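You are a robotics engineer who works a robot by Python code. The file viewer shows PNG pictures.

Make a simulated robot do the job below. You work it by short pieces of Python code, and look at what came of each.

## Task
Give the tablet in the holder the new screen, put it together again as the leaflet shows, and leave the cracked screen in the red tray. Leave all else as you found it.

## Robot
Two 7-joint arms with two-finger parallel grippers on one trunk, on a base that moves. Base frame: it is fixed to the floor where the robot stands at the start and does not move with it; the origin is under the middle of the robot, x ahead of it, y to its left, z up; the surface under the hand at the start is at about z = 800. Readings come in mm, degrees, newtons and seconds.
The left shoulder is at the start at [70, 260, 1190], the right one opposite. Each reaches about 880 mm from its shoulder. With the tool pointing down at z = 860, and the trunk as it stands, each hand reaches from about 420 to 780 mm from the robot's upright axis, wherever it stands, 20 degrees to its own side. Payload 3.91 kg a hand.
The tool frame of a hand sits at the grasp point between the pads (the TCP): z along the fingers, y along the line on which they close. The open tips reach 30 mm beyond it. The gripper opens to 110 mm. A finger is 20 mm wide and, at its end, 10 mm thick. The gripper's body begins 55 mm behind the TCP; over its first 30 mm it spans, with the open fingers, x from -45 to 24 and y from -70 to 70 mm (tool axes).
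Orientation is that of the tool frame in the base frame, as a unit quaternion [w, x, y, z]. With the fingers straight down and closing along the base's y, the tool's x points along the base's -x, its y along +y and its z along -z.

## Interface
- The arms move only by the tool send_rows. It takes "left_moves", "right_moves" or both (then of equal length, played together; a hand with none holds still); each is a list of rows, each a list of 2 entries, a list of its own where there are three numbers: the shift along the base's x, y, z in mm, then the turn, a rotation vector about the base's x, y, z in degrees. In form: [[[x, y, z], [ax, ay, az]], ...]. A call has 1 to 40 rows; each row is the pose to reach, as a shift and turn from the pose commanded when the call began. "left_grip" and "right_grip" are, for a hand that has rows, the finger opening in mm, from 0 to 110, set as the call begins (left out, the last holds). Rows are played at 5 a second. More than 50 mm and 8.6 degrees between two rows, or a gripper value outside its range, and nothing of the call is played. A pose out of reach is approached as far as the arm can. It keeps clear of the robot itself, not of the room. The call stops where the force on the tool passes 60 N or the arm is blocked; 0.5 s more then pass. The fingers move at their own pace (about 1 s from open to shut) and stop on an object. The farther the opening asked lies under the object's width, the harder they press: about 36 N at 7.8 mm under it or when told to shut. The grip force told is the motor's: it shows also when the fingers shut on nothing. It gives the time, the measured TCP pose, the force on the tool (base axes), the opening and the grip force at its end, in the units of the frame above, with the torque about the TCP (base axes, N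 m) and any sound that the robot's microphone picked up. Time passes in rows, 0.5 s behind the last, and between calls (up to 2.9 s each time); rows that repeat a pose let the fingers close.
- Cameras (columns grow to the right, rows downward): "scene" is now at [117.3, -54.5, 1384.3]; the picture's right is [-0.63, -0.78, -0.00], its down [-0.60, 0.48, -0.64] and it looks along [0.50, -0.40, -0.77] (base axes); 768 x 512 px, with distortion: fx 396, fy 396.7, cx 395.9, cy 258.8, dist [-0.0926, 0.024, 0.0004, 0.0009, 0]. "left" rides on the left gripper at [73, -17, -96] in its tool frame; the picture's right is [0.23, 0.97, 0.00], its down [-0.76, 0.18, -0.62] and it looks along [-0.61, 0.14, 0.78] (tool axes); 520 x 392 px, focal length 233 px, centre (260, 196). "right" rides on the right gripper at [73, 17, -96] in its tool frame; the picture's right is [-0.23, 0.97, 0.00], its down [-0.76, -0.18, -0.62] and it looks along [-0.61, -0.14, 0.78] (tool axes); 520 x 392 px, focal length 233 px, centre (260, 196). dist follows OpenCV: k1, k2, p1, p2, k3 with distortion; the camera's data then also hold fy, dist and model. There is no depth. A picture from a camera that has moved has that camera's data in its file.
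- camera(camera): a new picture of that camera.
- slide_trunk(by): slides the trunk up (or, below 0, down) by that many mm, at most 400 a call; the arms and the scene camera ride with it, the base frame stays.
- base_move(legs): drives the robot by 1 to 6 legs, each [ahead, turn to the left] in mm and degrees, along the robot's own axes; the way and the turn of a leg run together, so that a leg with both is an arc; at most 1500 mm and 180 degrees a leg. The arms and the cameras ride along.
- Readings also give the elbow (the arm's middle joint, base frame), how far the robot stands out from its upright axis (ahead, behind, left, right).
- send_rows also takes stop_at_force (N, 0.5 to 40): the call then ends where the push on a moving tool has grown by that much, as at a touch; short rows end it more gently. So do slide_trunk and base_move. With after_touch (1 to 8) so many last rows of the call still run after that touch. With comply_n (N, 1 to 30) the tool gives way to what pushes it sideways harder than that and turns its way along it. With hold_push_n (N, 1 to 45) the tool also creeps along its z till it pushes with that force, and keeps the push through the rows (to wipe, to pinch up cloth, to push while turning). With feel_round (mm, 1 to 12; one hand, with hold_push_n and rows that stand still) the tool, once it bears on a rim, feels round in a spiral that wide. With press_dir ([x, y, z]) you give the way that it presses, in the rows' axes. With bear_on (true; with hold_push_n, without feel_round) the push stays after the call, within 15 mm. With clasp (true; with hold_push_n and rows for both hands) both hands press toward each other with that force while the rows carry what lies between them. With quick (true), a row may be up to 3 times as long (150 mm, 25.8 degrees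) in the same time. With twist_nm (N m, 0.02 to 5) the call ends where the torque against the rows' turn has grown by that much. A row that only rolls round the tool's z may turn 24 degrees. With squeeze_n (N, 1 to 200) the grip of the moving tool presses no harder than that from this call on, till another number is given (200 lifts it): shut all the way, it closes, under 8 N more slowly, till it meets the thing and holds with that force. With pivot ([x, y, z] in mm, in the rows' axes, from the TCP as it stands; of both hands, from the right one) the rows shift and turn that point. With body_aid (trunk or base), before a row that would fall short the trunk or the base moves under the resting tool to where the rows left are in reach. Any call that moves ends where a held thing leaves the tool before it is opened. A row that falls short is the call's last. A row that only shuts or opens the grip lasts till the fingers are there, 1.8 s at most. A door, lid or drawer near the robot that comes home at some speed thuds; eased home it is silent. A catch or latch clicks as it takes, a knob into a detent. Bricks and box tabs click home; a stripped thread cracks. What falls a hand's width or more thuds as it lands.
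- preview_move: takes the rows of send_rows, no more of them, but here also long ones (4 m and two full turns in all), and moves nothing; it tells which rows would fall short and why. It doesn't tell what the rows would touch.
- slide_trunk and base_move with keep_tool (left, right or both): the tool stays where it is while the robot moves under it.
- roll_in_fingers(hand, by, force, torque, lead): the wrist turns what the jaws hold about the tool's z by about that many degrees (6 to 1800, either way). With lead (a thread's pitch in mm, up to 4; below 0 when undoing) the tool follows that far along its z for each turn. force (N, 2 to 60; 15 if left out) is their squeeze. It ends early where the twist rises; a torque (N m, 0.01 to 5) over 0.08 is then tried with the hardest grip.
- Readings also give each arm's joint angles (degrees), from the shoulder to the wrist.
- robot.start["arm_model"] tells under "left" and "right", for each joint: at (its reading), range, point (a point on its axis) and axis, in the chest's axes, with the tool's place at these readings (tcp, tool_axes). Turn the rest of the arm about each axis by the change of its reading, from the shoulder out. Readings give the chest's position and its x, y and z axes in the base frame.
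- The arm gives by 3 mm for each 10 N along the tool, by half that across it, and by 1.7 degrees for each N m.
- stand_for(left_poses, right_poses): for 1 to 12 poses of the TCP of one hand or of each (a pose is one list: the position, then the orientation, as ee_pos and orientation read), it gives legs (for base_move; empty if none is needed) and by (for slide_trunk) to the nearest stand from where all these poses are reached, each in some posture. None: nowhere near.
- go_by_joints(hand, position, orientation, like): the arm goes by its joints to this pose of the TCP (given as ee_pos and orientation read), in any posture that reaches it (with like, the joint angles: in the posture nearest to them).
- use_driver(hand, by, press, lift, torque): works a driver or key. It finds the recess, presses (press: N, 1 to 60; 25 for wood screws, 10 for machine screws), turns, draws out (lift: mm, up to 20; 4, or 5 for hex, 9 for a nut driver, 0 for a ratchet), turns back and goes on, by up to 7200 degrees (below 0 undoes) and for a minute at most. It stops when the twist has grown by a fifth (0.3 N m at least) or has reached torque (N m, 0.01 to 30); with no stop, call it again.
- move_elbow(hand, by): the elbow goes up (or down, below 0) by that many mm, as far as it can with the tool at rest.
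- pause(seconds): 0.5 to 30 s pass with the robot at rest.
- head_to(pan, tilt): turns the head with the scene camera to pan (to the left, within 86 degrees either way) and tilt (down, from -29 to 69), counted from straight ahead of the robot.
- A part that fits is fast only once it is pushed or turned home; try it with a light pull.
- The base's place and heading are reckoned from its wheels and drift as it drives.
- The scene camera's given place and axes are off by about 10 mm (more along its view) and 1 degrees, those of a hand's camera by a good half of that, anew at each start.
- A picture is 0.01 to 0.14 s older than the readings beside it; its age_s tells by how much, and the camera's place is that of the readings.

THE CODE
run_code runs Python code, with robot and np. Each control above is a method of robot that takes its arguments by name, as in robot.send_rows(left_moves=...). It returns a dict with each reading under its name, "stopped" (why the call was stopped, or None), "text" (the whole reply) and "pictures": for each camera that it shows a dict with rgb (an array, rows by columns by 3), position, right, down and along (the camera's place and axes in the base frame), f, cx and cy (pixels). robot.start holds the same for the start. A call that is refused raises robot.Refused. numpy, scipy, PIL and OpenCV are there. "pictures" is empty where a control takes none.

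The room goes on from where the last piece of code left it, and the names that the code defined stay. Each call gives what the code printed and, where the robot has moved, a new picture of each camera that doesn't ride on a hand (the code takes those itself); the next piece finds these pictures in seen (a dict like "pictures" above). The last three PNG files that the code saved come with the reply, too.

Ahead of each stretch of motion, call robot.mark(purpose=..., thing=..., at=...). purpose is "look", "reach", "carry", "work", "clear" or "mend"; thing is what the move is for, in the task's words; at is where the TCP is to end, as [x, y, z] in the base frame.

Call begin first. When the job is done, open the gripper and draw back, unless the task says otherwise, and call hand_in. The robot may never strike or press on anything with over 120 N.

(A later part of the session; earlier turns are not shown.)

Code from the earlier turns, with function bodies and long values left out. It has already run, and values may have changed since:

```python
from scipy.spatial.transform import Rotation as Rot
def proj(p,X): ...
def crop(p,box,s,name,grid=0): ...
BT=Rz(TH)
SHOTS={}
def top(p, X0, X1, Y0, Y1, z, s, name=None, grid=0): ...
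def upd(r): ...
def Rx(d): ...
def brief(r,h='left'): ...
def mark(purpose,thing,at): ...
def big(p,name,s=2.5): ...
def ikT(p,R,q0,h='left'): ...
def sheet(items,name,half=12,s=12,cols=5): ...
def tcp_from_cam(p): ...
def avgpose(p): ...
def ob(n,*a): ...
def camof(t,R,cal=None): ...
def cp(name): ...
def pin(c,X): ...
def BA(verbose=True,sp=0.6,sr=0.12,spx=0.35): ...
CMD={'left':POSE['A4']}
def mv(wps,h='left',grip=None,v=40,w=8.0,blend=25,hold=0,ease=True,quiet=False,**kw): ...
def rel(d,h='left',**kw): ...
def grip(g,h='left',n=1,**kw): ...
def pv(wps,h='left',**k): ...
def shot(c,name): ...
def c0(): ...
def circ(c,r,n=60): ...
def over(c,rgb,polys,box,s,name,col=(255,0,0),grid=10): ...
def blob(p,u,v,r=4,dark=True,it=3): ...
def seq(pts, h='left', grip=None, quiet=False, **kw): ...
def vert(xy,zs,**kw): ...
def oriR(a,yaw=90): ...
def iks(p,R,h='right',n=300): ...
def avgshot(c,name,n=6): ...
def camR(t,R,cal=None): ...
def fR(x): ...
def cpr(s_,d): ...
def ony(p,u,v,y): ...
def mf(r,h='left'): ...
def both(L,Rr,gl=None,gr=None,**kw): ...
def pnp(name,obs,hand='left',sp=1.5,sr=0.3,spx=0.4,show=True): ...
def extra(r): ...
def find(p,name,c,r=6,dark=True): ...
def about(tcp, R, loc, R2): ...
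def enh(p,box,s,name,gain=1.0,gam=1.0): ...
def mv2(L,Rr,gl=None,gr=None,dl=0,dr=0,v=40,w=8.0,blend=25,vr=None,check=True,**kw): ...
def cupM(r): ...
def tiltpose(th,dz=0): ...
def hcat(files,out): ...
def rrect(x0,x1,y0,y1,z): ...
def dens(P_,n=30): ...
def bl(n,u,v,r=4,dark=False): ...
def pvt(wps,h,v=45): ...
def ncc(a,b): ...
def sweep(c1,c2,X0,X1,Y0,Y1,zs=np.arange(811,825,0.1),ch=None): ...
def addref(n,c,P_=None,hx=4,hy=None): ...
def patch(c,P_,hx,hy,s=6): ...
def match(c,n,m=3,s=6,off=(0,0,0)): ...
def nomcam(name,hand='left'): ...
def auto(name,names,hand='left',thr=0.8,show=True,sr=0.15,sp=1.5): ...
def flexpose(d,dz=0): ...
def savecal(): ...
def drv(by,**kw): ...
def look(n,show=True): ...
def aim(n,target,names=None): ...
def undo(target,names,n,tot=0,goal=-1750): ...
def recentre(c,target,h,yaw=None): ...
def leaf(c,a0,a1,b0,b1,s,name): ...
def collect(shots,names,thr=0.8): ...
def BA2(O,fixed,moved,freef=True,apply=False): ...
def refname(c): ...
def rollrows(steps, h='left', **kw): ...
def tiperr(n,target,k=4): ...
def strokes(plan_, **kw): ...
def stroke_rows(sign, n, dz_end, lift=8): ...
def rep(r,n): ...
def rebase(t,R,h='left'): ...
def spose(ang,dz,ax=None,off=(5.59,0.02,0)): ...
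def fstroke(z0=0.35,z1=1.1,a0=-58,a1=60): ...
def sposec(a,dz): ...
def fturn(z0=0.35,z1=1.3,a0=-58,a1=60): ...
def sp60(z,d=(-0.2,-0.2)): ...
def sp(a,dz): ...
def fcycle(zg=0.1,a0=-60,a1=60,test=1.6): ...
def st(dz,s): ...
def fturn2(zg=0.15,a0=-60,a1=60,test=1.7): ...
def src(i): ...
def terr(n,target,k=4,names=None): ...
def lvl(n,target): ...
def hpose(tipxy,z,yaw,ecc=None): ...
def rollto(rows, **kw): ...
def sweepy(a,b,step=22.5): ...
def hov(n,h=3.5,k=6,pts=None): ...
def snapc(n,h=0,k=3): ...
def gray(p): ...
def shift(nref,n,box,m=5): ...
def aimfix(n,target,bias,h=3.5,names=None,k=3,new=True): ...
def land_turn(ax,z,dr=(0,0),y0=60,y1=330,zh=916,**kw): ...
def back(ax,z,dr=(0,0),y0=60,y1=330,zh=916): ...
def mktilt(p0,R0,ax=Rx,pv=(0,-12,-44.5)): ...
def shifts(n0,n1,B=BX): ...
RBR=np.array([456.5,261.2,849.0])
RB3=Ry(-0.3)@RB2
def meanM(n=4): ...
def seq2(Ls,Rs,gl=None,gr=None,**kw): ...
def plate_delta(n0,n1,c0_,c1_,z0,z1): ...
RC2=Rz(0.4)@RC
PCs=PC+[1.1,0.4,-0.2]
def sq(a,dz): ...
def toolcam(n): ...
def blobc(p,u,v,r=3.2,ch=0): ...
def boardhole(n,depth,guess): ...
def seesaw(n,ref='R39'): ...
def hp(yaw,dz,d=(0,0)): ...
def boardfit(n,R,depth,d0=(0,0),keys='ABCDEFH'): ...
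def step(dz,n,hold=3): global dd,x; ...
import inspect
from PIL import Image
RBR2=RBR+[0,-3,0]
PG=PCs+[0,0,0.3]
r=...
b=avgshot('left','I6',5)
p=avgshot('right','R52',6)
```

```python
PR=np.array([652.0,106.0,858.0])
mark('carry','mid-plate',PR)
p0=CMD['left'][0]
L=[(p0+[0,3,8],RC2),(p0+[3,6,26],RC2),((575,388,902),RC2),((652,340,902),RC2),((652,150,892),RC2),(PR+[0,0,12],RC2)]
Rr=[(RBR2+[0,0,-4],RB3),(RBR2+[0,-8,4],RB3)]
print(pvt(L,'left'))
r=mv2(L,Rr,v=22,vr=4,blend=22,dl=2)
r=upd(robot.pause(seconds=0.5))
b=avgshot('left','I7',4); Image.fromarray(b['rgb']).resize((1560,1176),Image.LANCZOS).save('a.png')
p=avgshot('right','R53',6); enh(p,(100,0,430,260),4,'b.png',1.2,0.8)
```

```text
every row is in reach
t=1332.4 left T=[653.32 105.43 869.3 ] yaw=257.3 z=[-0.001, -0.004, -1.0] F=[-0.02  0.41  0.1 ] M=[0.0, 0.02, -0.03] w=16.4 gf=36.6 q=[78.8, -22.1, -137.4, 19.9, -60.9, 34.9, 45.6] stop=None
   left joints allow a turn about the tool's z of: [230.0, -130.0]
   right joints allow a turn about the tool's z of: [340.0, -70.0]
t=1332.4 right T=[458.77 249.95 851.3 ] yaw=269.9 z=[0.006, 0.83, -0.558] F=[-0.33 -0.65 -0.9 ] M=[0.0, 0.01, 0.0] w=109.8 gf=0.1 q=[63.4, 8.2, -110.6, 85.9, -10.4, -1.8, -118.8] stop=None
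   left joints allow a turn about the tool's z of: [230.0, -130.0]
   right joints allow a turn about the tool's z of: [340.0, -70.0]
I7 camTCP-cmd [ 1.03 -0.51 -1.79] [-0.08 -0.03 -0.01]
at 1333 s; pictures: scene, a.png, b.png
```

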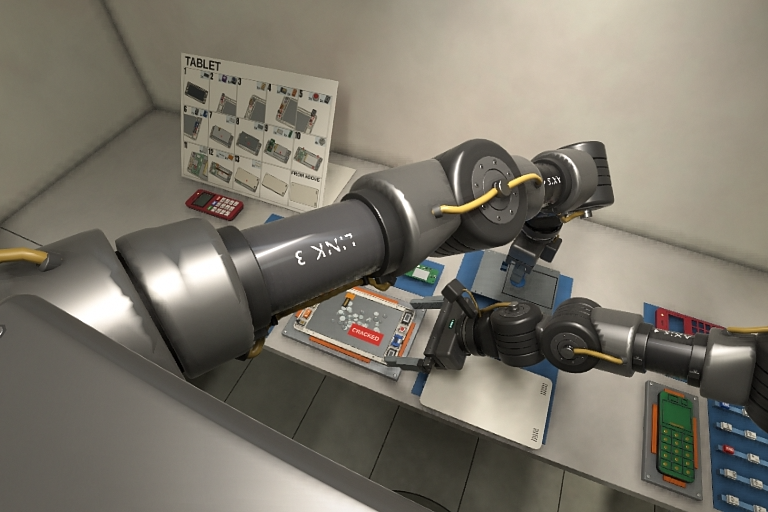

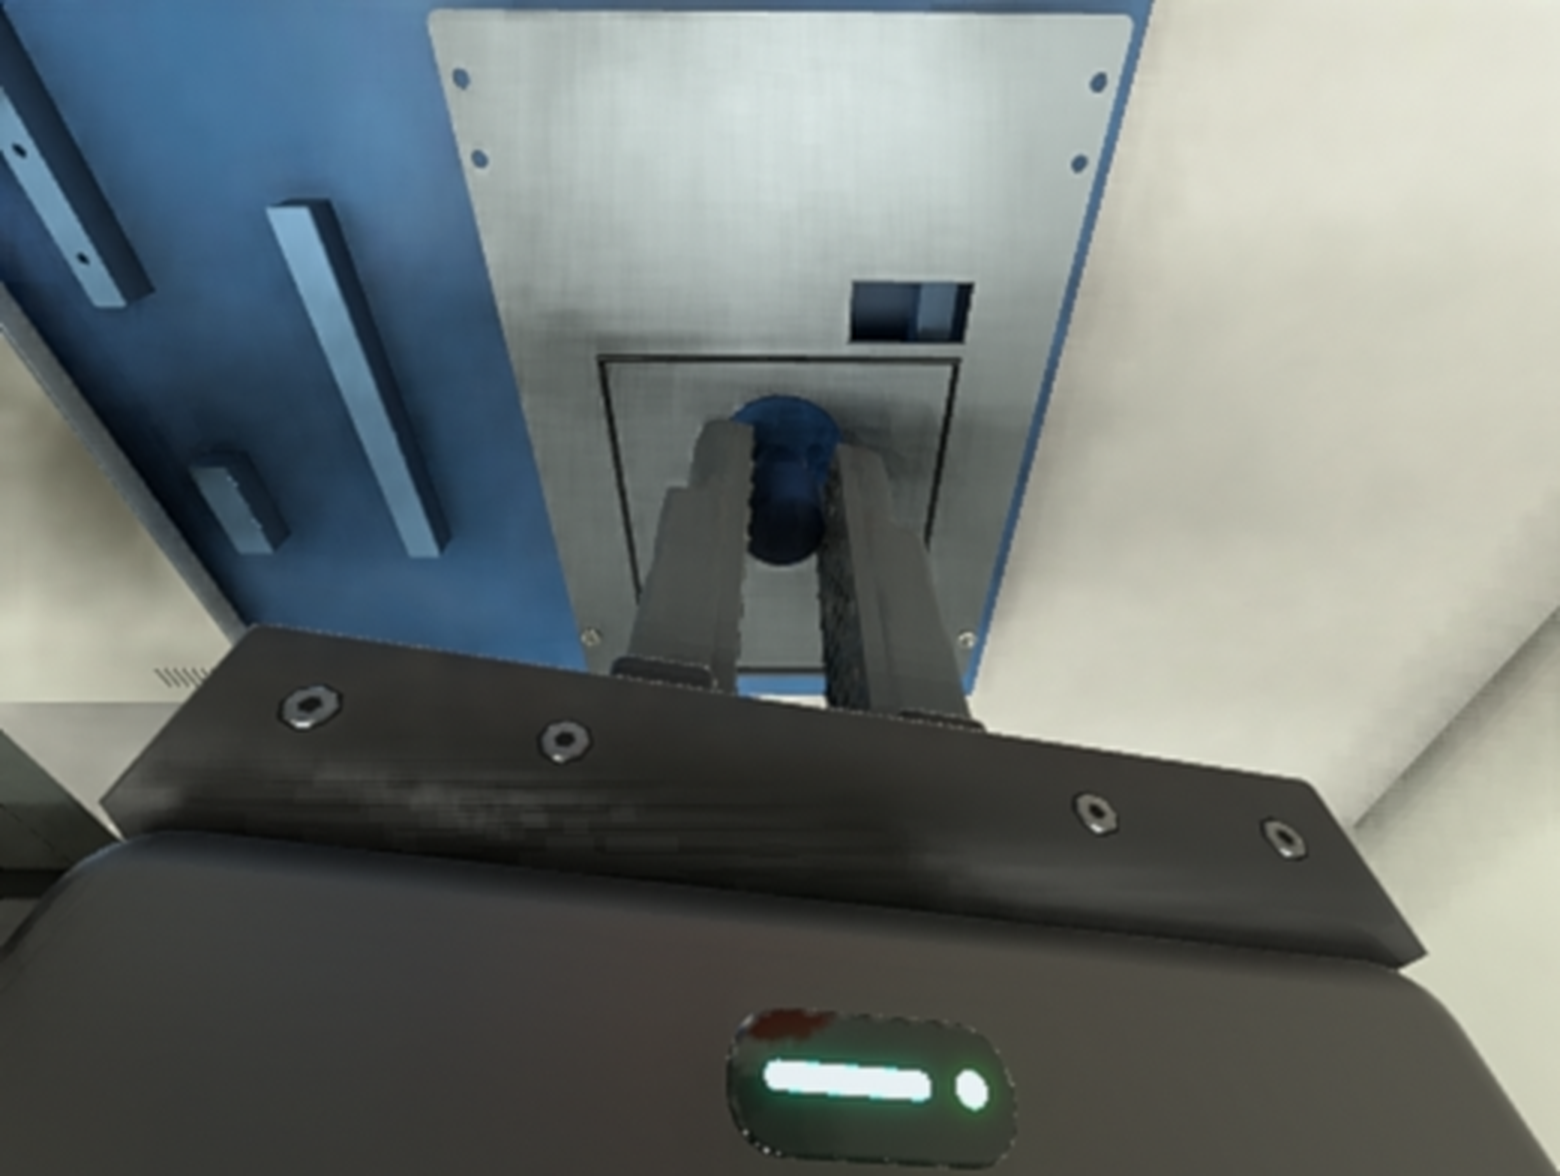

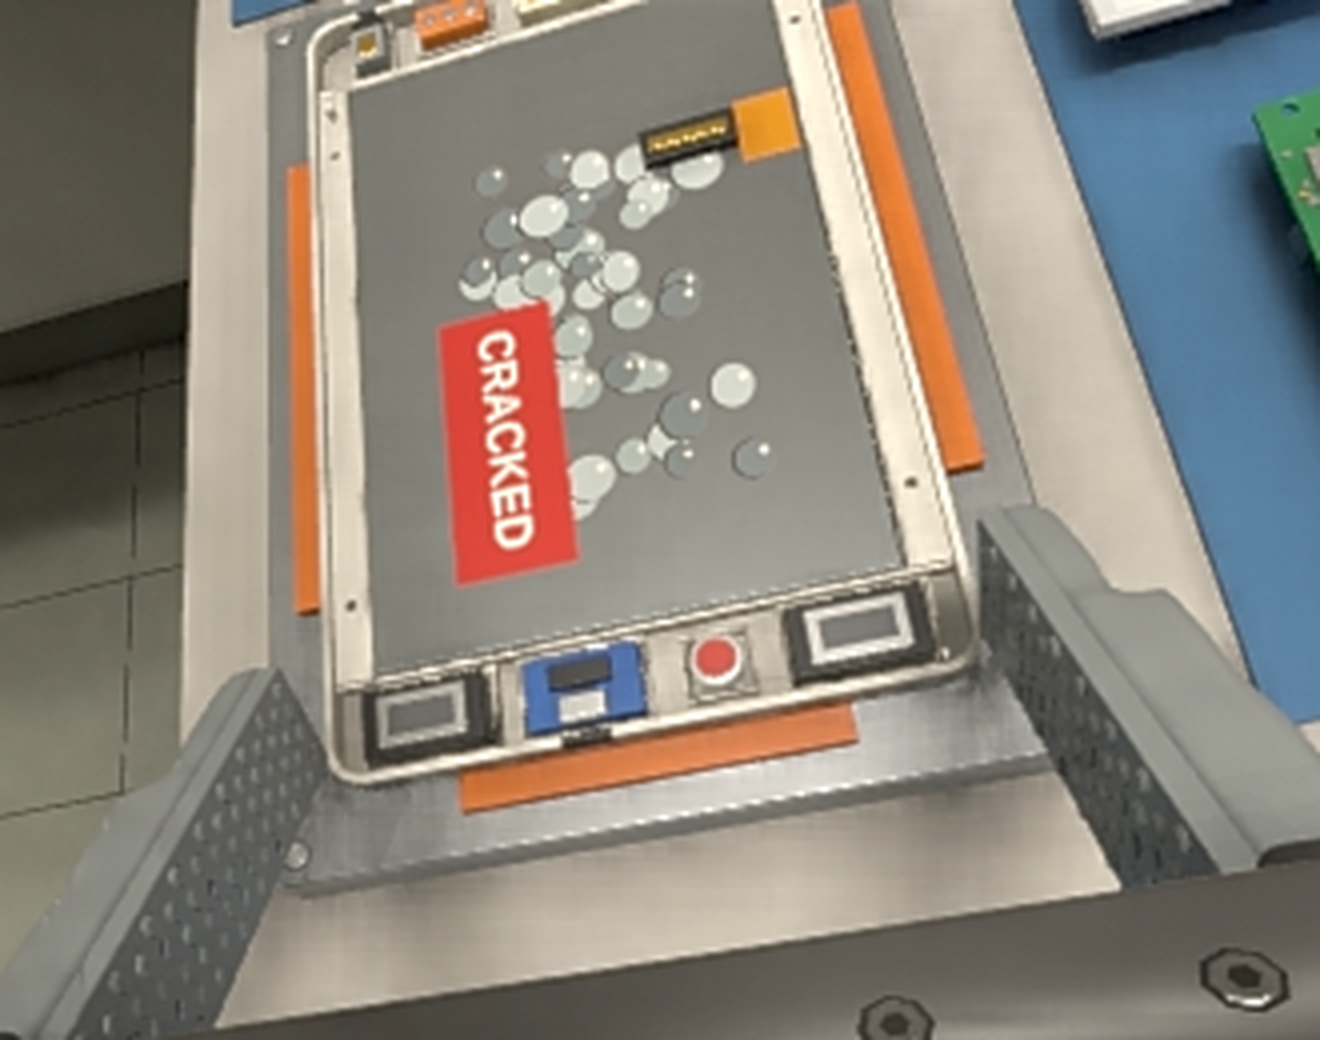

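```python
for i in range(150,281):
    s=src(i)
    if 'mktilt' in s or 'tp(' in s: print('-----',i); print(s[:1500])
c=nomcam(SHOTS['I7']) if False else None
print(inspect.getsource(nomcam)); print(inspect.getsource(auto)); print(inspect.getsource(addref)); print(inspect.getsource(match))
```

```text
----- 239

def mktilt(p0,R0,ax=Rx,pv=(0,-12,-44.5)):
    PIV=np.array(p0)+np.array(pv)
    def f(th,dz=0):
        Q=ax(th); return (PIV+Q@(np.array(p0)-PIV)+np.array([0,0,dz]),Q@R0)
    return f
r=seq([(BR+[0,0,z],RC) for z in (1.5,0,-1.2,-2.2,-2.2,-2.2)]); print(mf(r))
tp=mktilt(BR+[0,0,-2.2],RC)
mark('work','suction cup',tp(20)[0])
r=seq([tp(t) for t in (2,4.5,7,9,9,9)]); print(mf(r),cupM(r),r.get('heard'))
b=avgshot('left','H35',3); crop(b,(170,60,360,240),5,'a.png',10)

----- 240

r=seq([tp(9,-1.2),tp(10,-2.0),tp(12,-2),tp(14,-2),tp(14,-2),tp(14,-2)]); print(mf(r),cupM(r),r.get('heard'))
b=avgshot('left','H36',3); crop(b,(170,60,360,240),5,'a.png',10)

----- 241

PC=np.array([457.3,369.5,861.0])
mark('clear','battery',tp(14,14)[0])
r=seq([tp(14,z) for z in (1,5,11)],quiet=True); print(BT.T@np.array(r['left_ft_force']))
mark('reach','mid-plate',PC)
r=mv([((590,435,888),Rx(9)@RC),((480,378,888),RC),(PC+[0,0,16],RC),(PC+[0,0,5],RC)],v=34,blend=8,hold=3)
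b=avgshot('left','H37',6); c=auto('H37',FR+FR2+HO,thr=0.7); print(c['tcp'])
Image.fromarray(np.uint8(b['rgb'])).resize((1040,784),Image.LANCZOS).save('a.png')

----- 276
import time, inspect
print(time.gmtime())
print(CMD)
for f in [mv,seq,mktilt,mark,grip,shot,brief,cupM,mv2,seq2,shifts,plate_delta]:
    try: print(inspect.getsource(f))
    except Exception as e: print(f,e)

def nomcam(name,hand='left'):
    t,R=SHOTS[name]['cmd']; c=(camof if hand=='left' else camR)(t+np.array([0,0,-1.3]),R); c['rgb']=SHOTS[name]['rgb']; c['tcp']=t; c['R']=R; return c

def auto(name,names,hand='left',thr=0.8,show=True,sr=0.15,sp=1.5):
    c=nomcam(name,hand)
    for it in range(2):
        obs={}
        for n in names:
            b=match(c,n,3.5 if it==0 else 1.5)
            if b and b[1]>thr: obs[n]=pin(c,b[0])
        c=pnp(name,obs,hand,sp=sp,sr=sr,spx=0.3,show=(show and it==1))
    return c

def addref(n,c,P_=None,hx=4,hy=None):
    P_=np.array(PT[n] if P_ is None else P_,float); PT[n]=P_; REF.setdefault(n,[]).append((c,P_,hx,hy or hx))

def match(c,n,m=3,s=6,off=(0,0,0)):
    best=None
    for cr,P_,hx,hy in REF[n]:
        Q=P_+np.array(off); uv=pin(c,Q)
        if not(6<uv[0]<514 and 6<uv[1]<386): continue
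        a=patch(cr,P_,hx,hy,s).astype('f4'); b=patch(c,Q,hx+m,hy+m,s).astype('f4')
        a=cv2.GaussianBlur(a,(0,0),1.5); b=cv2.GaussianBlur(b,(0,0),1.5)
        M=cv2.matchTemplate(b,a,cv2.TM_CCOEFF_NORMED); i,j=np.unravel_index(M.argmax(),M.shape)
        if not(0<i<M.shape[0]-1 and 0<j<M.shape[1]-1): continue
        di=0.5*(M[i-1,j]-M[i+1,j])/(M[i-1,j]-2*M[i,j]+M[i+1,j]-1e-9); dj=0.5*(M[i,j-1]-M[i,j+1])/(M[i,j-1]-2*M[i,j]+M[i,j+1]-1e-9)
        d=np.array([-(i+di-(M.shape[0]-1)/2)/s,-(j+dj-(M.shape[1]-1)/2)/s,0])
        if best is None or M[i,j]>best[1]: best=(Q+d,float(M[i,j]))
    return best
at 1333 s; pictures: none, as the robot has not moved
```

```python
r=seq([(PR+[0,0,z],RC2) for z in (10,7,4.5,2.5,1,-0.3,-1.4,-2,-2,-2,-2)]); print(mf(r),cupM(r))
b=avgshot('left','I8',4); crop(b,(120,0,420,240),4,'a.png',10)
tp=mktilt(PR+[0,0,-2],RC2,pv=(0,3.7,-44.5))
print(pvt([tp(-7),tp(-14),tp(-14,12)],'left'))
```

```text
t=1335.2 left T=[652.73 106.06 857.1 ] yaw=257.3 z=[0.001, -0.004, -1.0] F=[-0.33 -0.14  4.3 ] M=[-0.1, 0.04, 0.02] w=16.4 gf=35.6 q=[79.9, -20.9, -142.1, 25.8, -54.1, 36.5, 53.3] stop=None
   left joints allow a turn about the tool's z of: [230.0, -120.0]
   meas-cmd [0.73 0.06 1.1 ] [-0.25 -0.06 -0.08]
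[-0.06 -0.81  4.38] [-0.1   0.03  0.02]
I8 camTCP-cmd [ 0.99  0.13 -0.01] [-0.15 -0.12 -0.03]
every row is in reach
at 1335 s; pictures: scene, a.png
```

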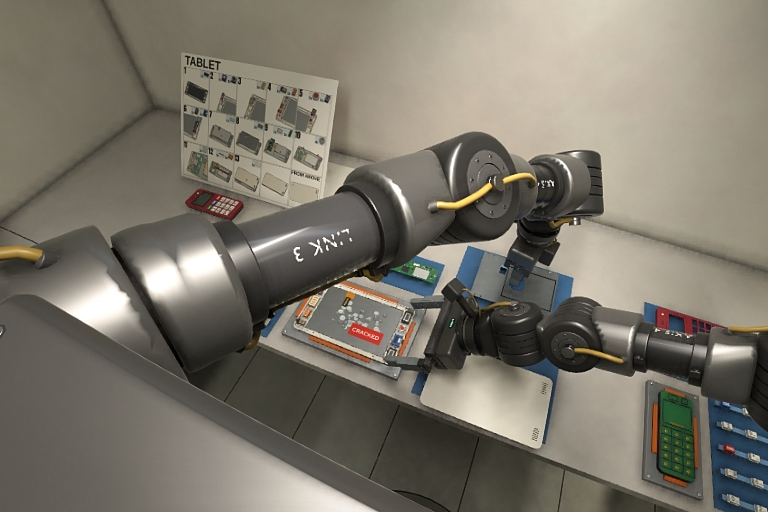

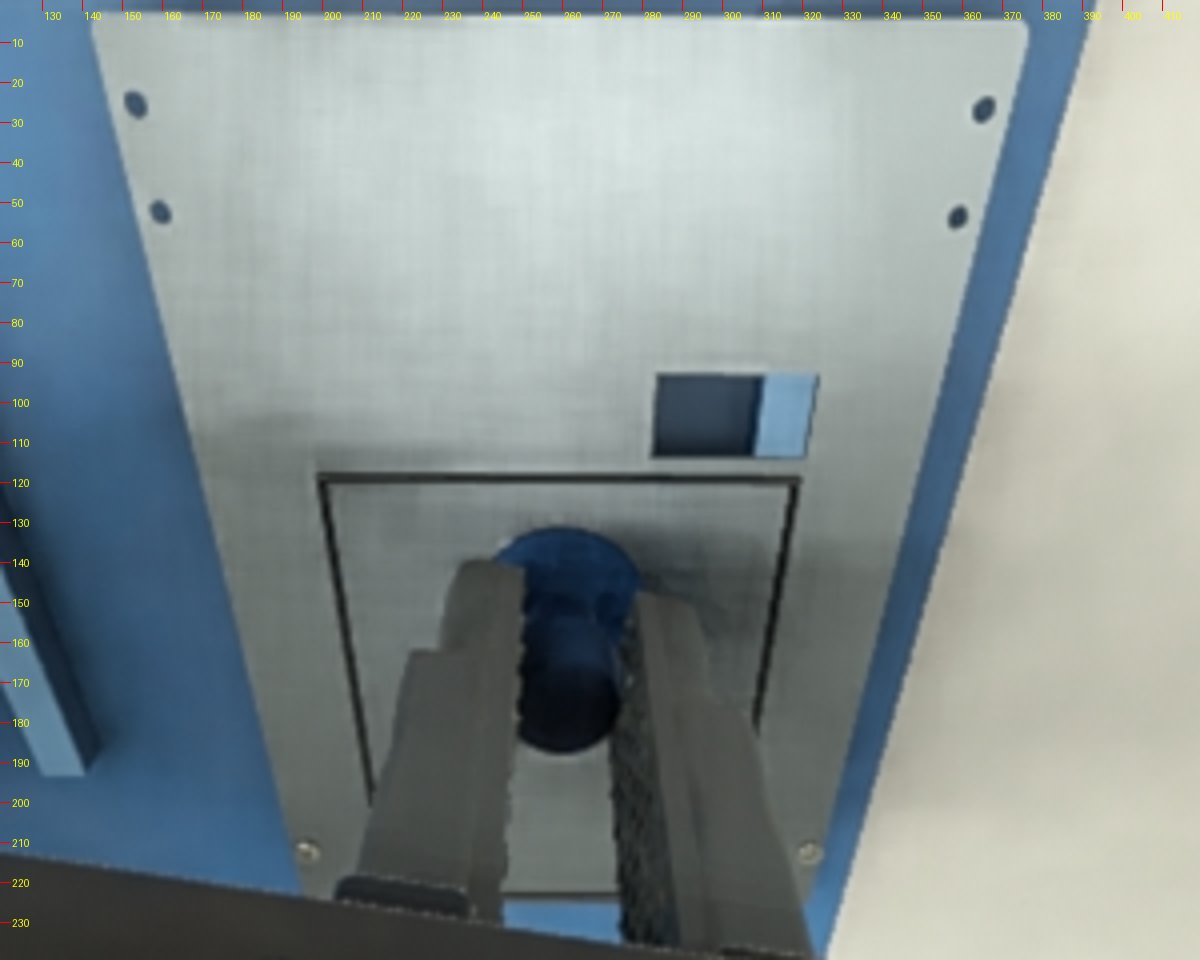

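```python
tp=mktilt(PR+[0,0,-2.8],RC2,pv=(0,3.7,-44.5))
mark('work','suction cup',tp(-14)[0])
r=seq([tp(t) for t in (-1,-3,-5.5,-8,-10,-12,-14,-14,-14)]); print(mf(r),cupM(r),r.get('heard'))
b=avgshot('left','I9',3); crop(b,(120,0,420,240),4,'a.png',10)
```

```text
t=1337.1 left T=[652.34 116.84 859.1 ] yaw=256.9 z=[0.001, -0.242, -0.97] F=[-0.53 -2.14  7.2 ] M=[-0.05, -0.0, -0.02] w=16.4 gf=35.8 q=[81.7, -4.7, -121.7, 45.7, -48.5, 21.5, 50.2] stop=None
   left joints allow a turn about the tool's z of: [240.0, -220.0]
   meas-cmd [ 0.34 -0.03  4.33] [ 0.   -0.1  -0.07]
[-0.98 -1.57  5.9 ] [ 0.12 -0.02 -0.01] None
I9 camTCP-cmd [ 2.54 -1.23  0.9 ] [ 0.01 -0.06 -0.02]
at 1337 s; pictures: scene, a.png
```

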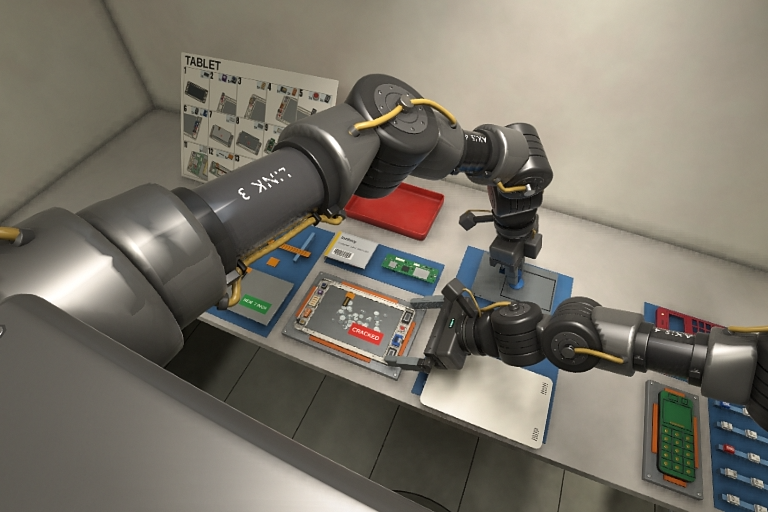

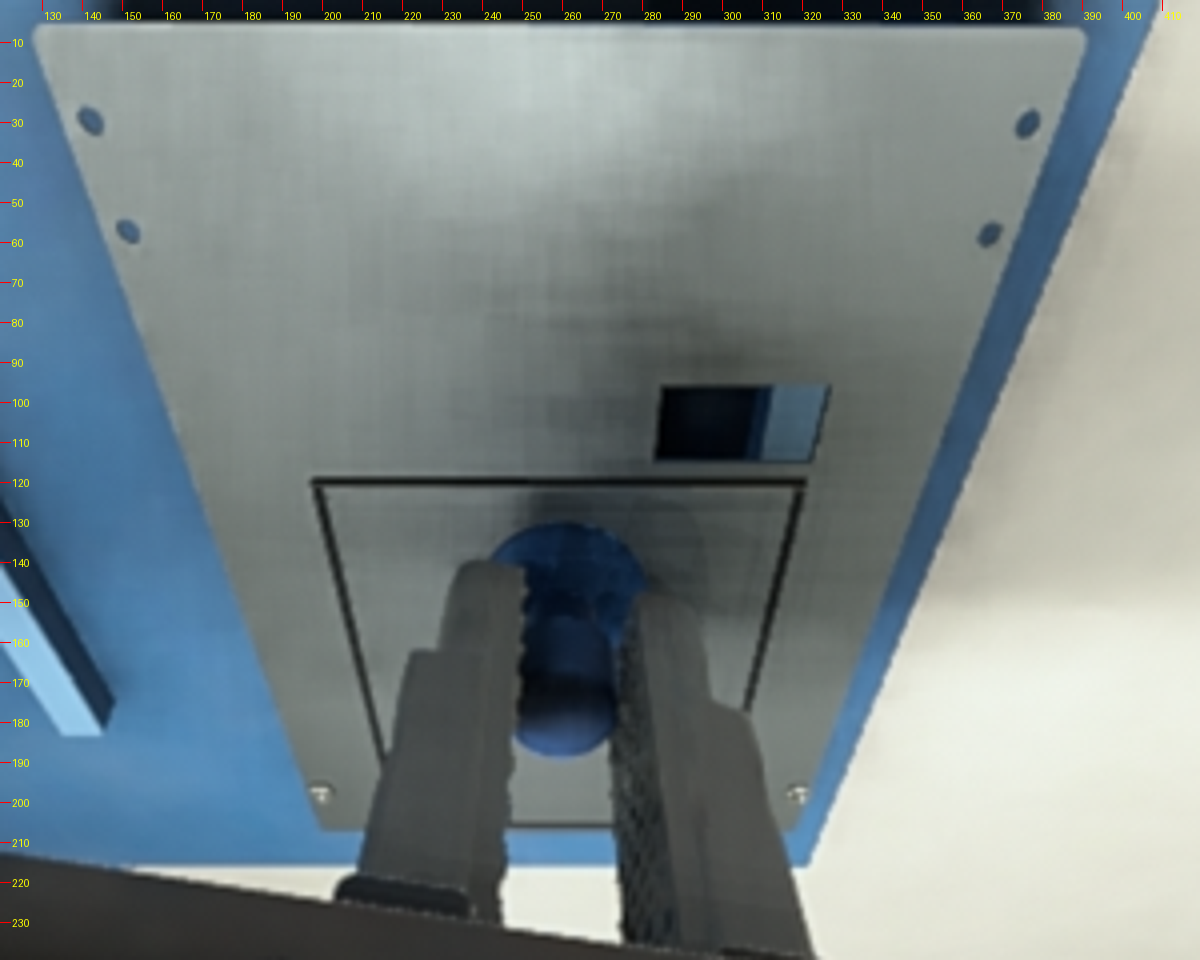

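```python
mark('clear','mid-plate',tp(-14,14)[0])
r=seq([tp(-14,z) for z in (1,2.2,2.2,2.2)],quiet=True); print(mf(r),cupM(r),r.get('heard'))
b=avgshot('left','I10',3); shifts('I9','I10',{'h1':(134,22,150,38),'h2':(368,22,385,38),'NR':(193,191,206,204),'FR':(312,191,325,204)})
crop(b,(120,0,420,240),4,'a.png',10)
```

```text
[ 0.21 -0.84  2.8 ] [ 0.02 -0.01 -0.  ] None
I10 camTCP-cmd [ 1.21 -1.3  -0.91] [ 0.13 -0.01  0.04]
  h1             [0.8 1.7] 0.98
  h2             [-0.8  2. ] 0.98
  NR             [0.2 0.3] 0.86
  FR             [-0.7  0.8] 0.81
at 1338 s; pictures: scene, a.png
```

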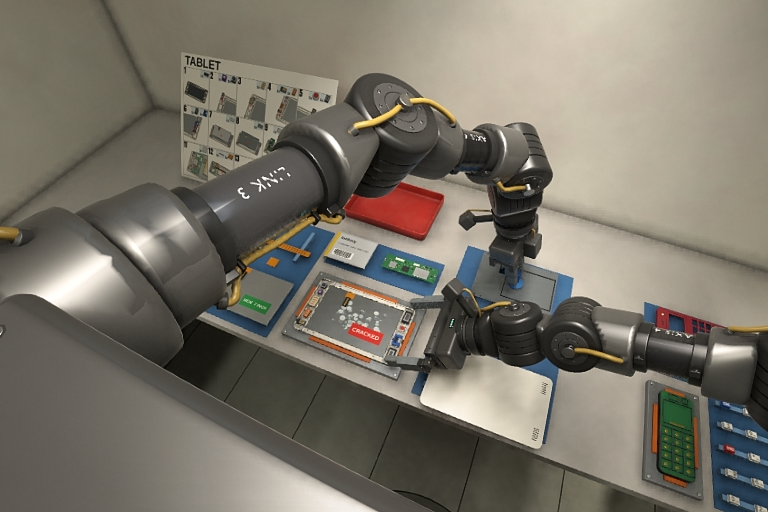

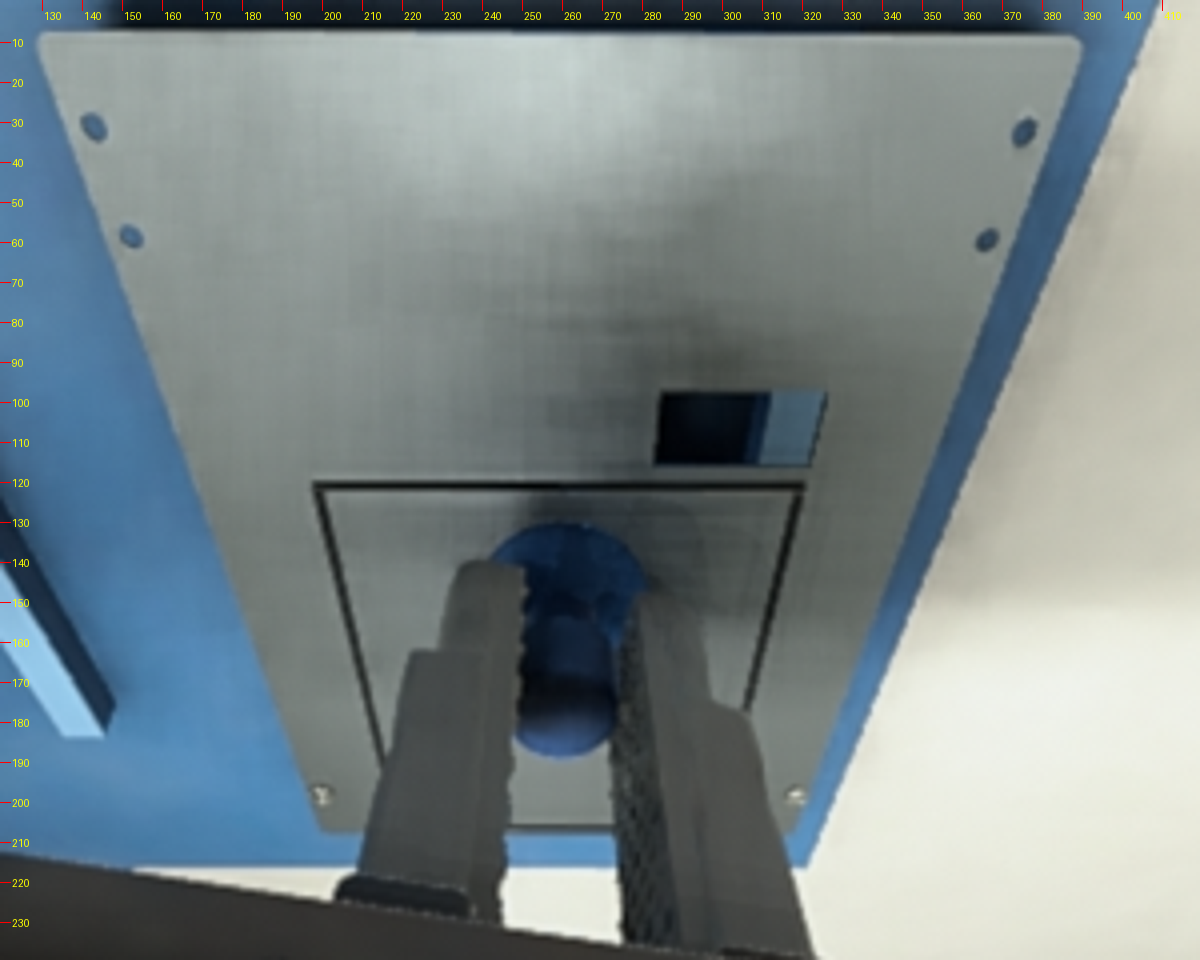

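```python
def pv1(p,R,h='left'):
    p0,R0_=CMD[h]
    row=[[float(x) for x in BT@(np.array(p,float)-p0)],[float(x) for x in BT@np.degrees(Rot.from_matrix(R@R0_.T).as_rotvec())]]
    return robot.preview_move(**{h+'_moves':[row]})['text']
for X in (720,735,750,765):
    for z in (850,885):
        print(X,z,pv1((X,422,z),RC2)[:200])
s=shot('scene','S22')
top(s,660,900,280,560,802,4,'a.png',20)
# which hand pictures see the tray
out=[]
for n,p in SHOTS.items():
    if p.get('cam') in ('left','right'):
        try:
            uv=proj(p,[[695,320,825],[850,320,825],[850,525,825],[695,525,825]]); cc=(np.array([[772,422,810]])-p['position'])@np.array(p['along'])
            ins=((uv[:,0]>0)&(uv[:,0]<520)&(uv[:,1]>0)&(uv[:,1]<230)).sum()
            if cc[0]>0 and ins>=3: out.append((n,int(ins),int(cc[0])))
        except Exception as e: pass
print(out)
```

```text
720 850 every row is in reach
720 885 every row is in reach
735 850 every row is in reach
735 885 every row is in reach
750 850 every row is in reach
750 885 every row is in reach
765 850 left hand would fall short: row 1 (row 1: the arm is stretched; short by 35.0 mm and 1.0 degrees; the last pose is in reach with the trunk moved by -50.0 mm; with body_aid the robot looks for a place 
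765 885 left hand would fall short: row 1 (row 1: the arm is stretched; short by 5.0 mm and 0.0 degrees; the last pose is in reach with the trunk moved by -50.0 mm; with body_aid the robot looks for a place f
[('A2', 4, 354)]
at 1338 s; pictures: scene, a.png
```

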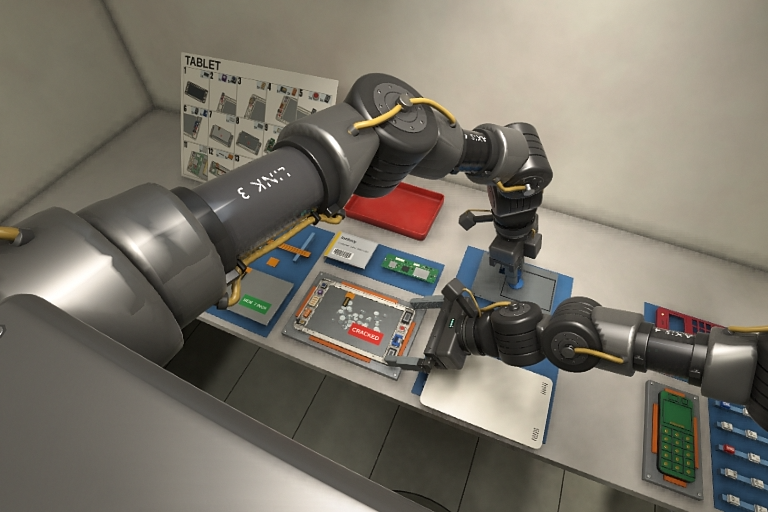

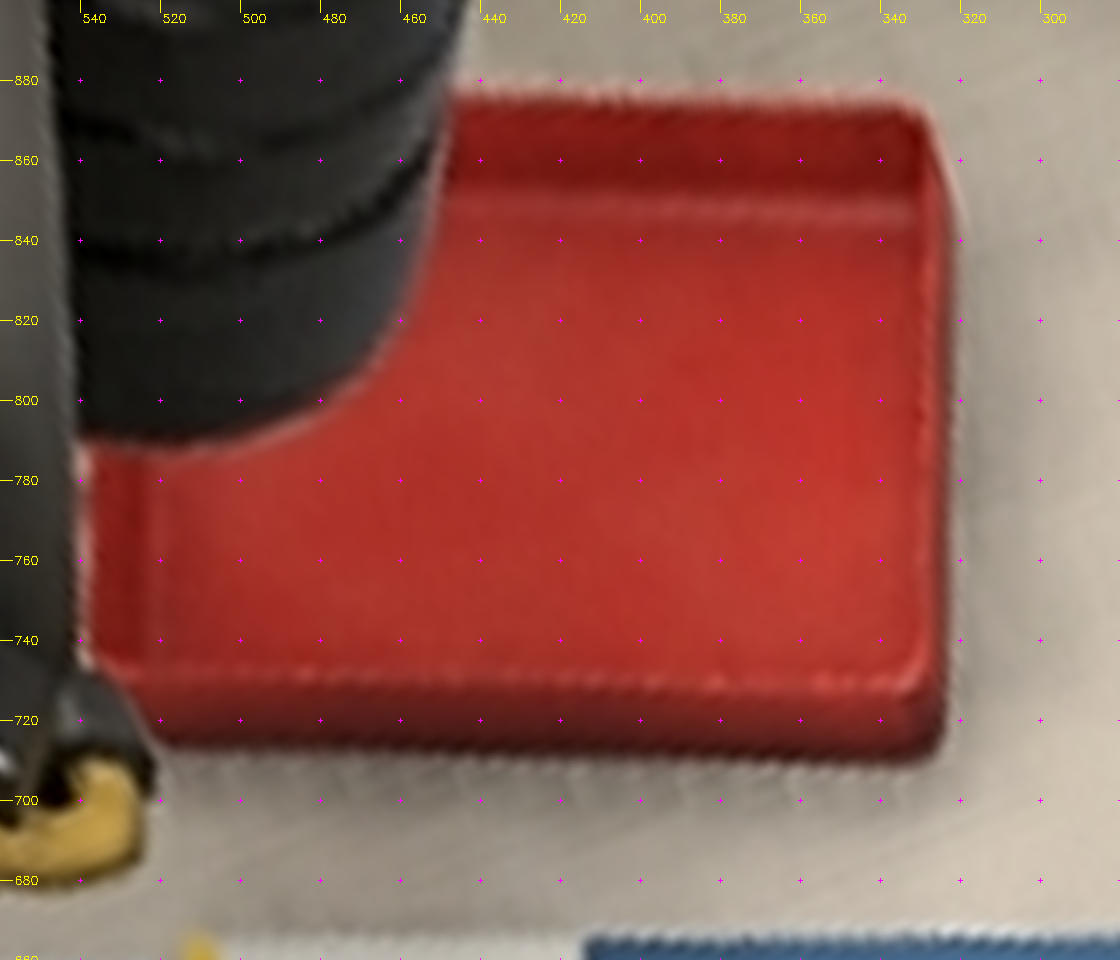

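```python
p=avgshot('right','R53b',10)
SO=np.array([433.5,369.5,861.9])
r=seq([tp(-14,z) for z in (4,8,14)],quiet=True); print(BT.T@np.array(r['left_ft_force']))
mark('reach','cracked screen',SO)
W=[((650,150,898),Rx(-11)@RC2),((640,335,905),Rx(-3)@RC2),((560,385,900),RC2),(SO+[12,3,26],RC2),(SO+[0,0,14],RC2),(SO+[0,0,5],RC2)]
print(pvt(W,'left'))
r=mv(W,v=34,blend=18,hold=3)
b=avgshot('left','I11',6); Image.fromarray(b['rgb']).resize((1560,1176),Image.LANCZOS).save('a.png')
p=avgshot('right','R54',4); enh(p,(100,0,430,260),4,'b.png',1.2,0.8)
```

```text
[ 0.08 -0.12 -0.8 ]
every row is in reach
t=1342.8 left T=[432.57 368.38 866.  ] yaw=257.7 z=[-0.004, 0.001, -1.0] F=[-0.1   0.53 -0.3 ] M=[-0.03, -0.01, -0.02] w=16.4 gf=35.7 q=[86.8, 35.6, -123.9, 118.6, -58.9, -18.4, 68.6] stop=None
   left joints allow a turn about the tool's z of: [240.0, -100.0]
   meas-cmd [-0.93 -1.12 -0.9 ] [0.05 0.22 0.27]
I11 camTCP-cmd [-0.03 -1.6  -2.08] [0.06 0.2  0.15]
at 1343 s; pictures: scene, a.png, b.png
```

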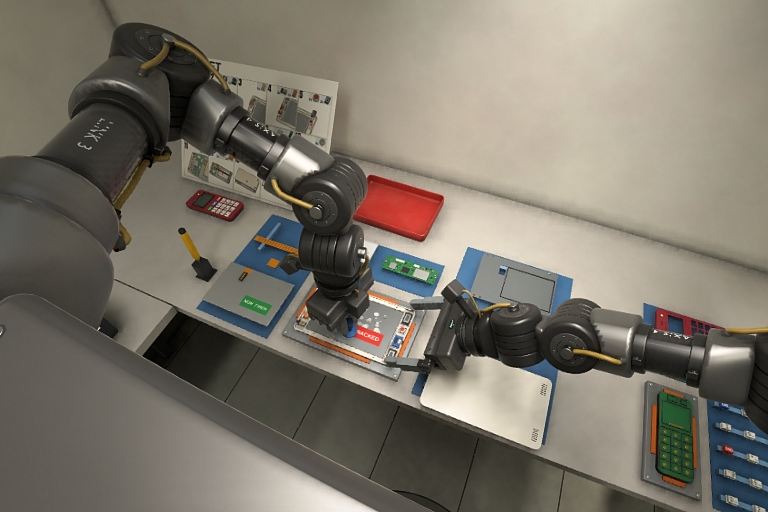

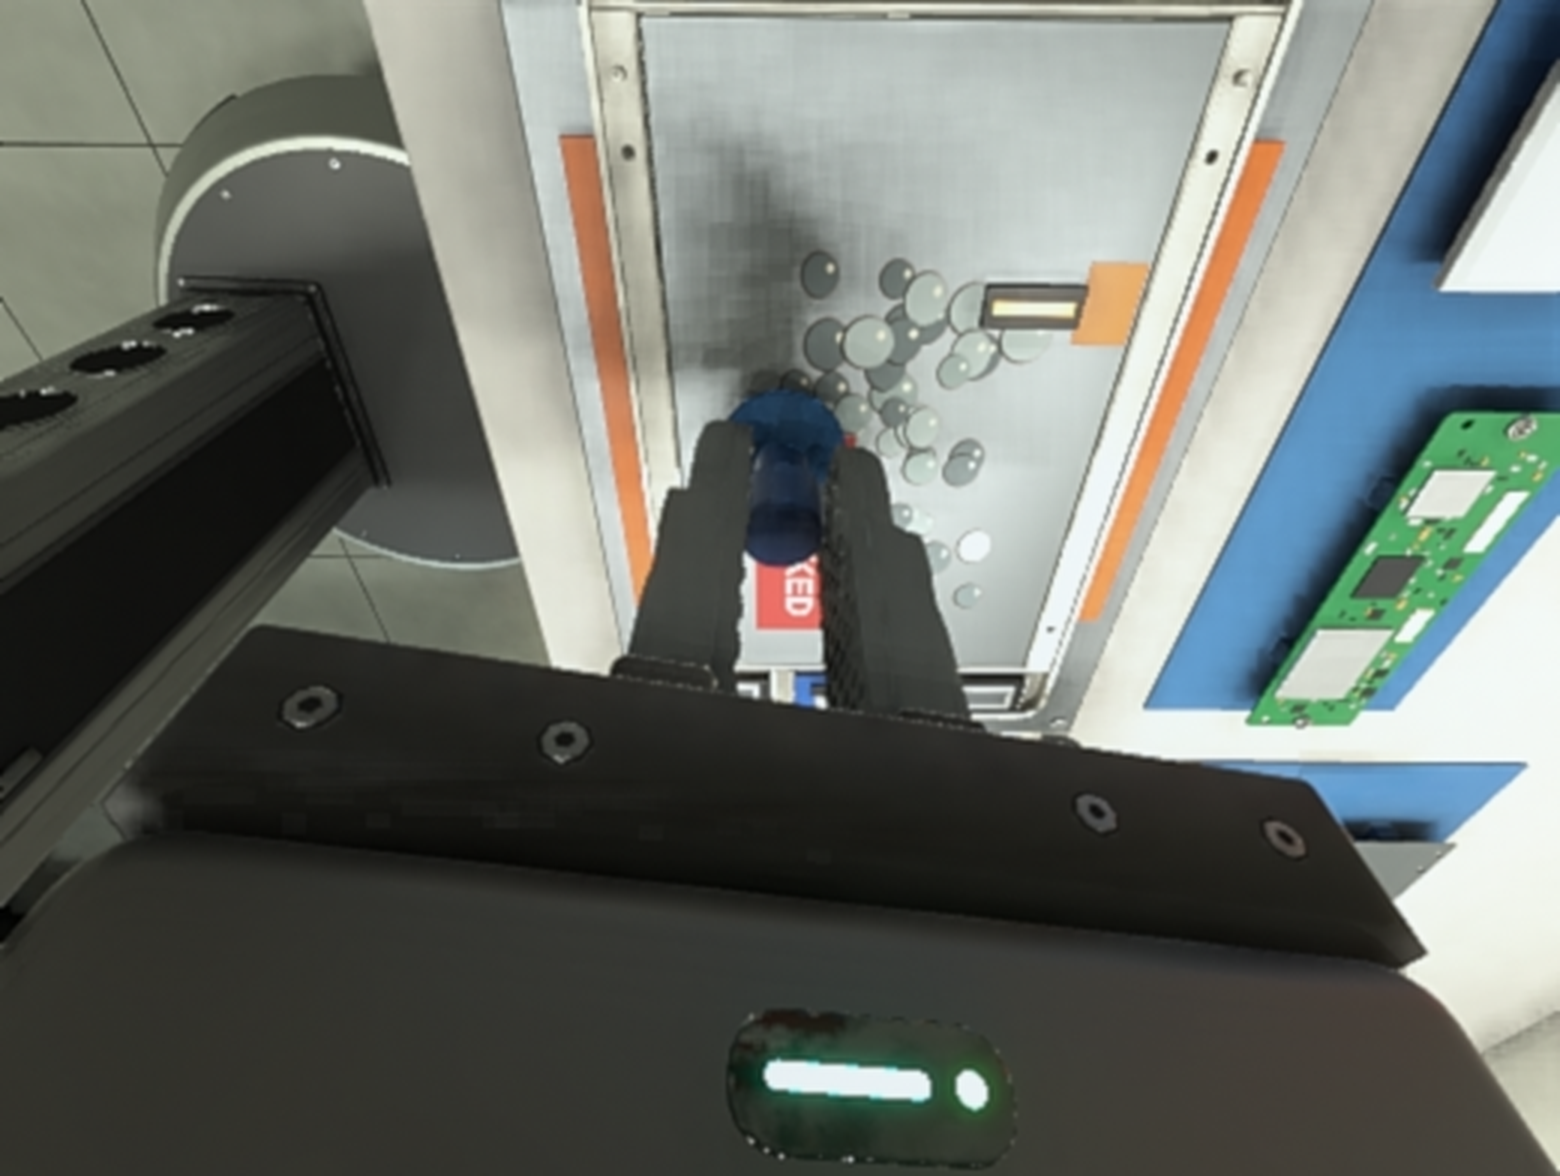

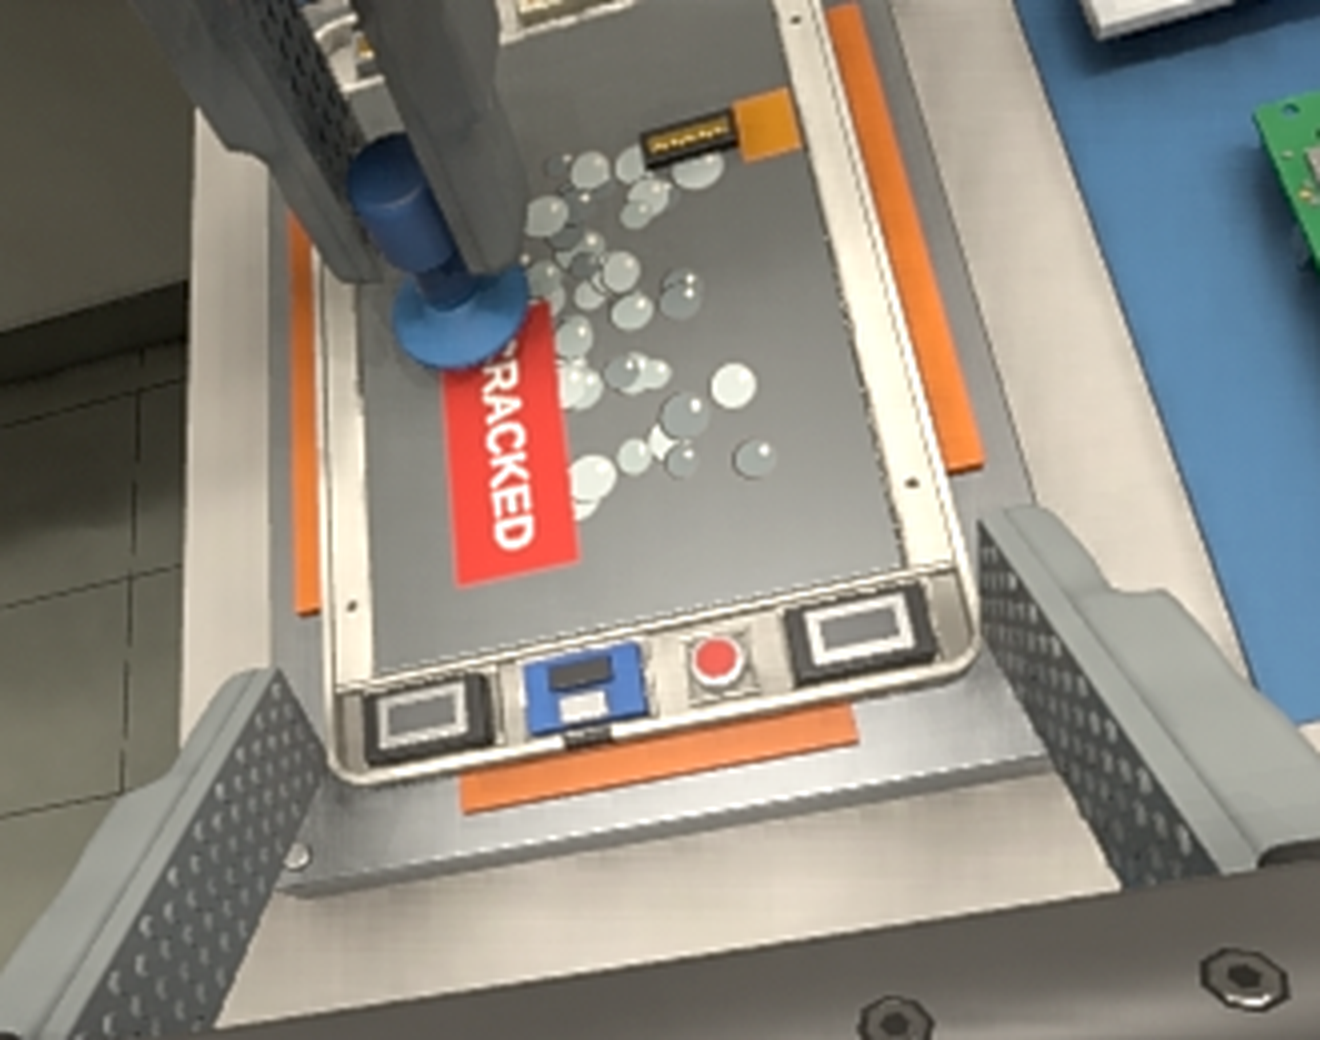

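```python
r=seq([(SO+[0,0,z],RC2) for z in (3,1,-0.8,-2.2,-2.8,-2.8,-2.8)],quiet=True); print(mf(r),cupM(r),r.get('heard'))
if mf(r)[2]<5.5:
    dz=-2.8-(6.5-mf(r)[2])/2.5
    r=seq([(SO+[0,0,dz],RC2)]*4,quiet=True); print(dz,mf(r),cupM(r),r.get('heard'))
b=avgshot('left','I12',5)
mark('work','cracked screen',SO+[0,0,5])
r=seq([(SO+[0,0,z],RC2) for z in (-1,0.5,1.8,3,3.8,3.8,3.8,3.8)],quiet=True); print(mf(r),cupM(r),r.get('heard'))
b=avgshot('left','I13',5)
crop(SHOTS['I12'],(160,0,460,240),3,'t1.png',10); crop(b,(160,0,460,240),3,'t2.png',10); hcat(['t1.png','t2.png'],'a.png')
p=avgshot('right','R55',6)
enh(SHOTS['R54'],(160,0,370,220),4,'t1.png',1.2,0.8); enh(p,(160,0,370,220),4,'t2.png',1.2,0.8); hcat(['t1.png','t2.png'],'b.png')
```

```text
[-0.   -0.63  6.52] [-0.08  0.01  0.03] None
I12 camTCP-cmd [ 0.16 -1.63  2.12] [-0.17  0.23  0.12]
[ 0.1  -0.04 -0.54] [0.01 0.07 0.02] None
I13 camTCP-cmd [ 1.02  0.19 -2.15] [0.11 0.25 0.13]
at 1346 s; pictures: scene, a.png, b.png
```

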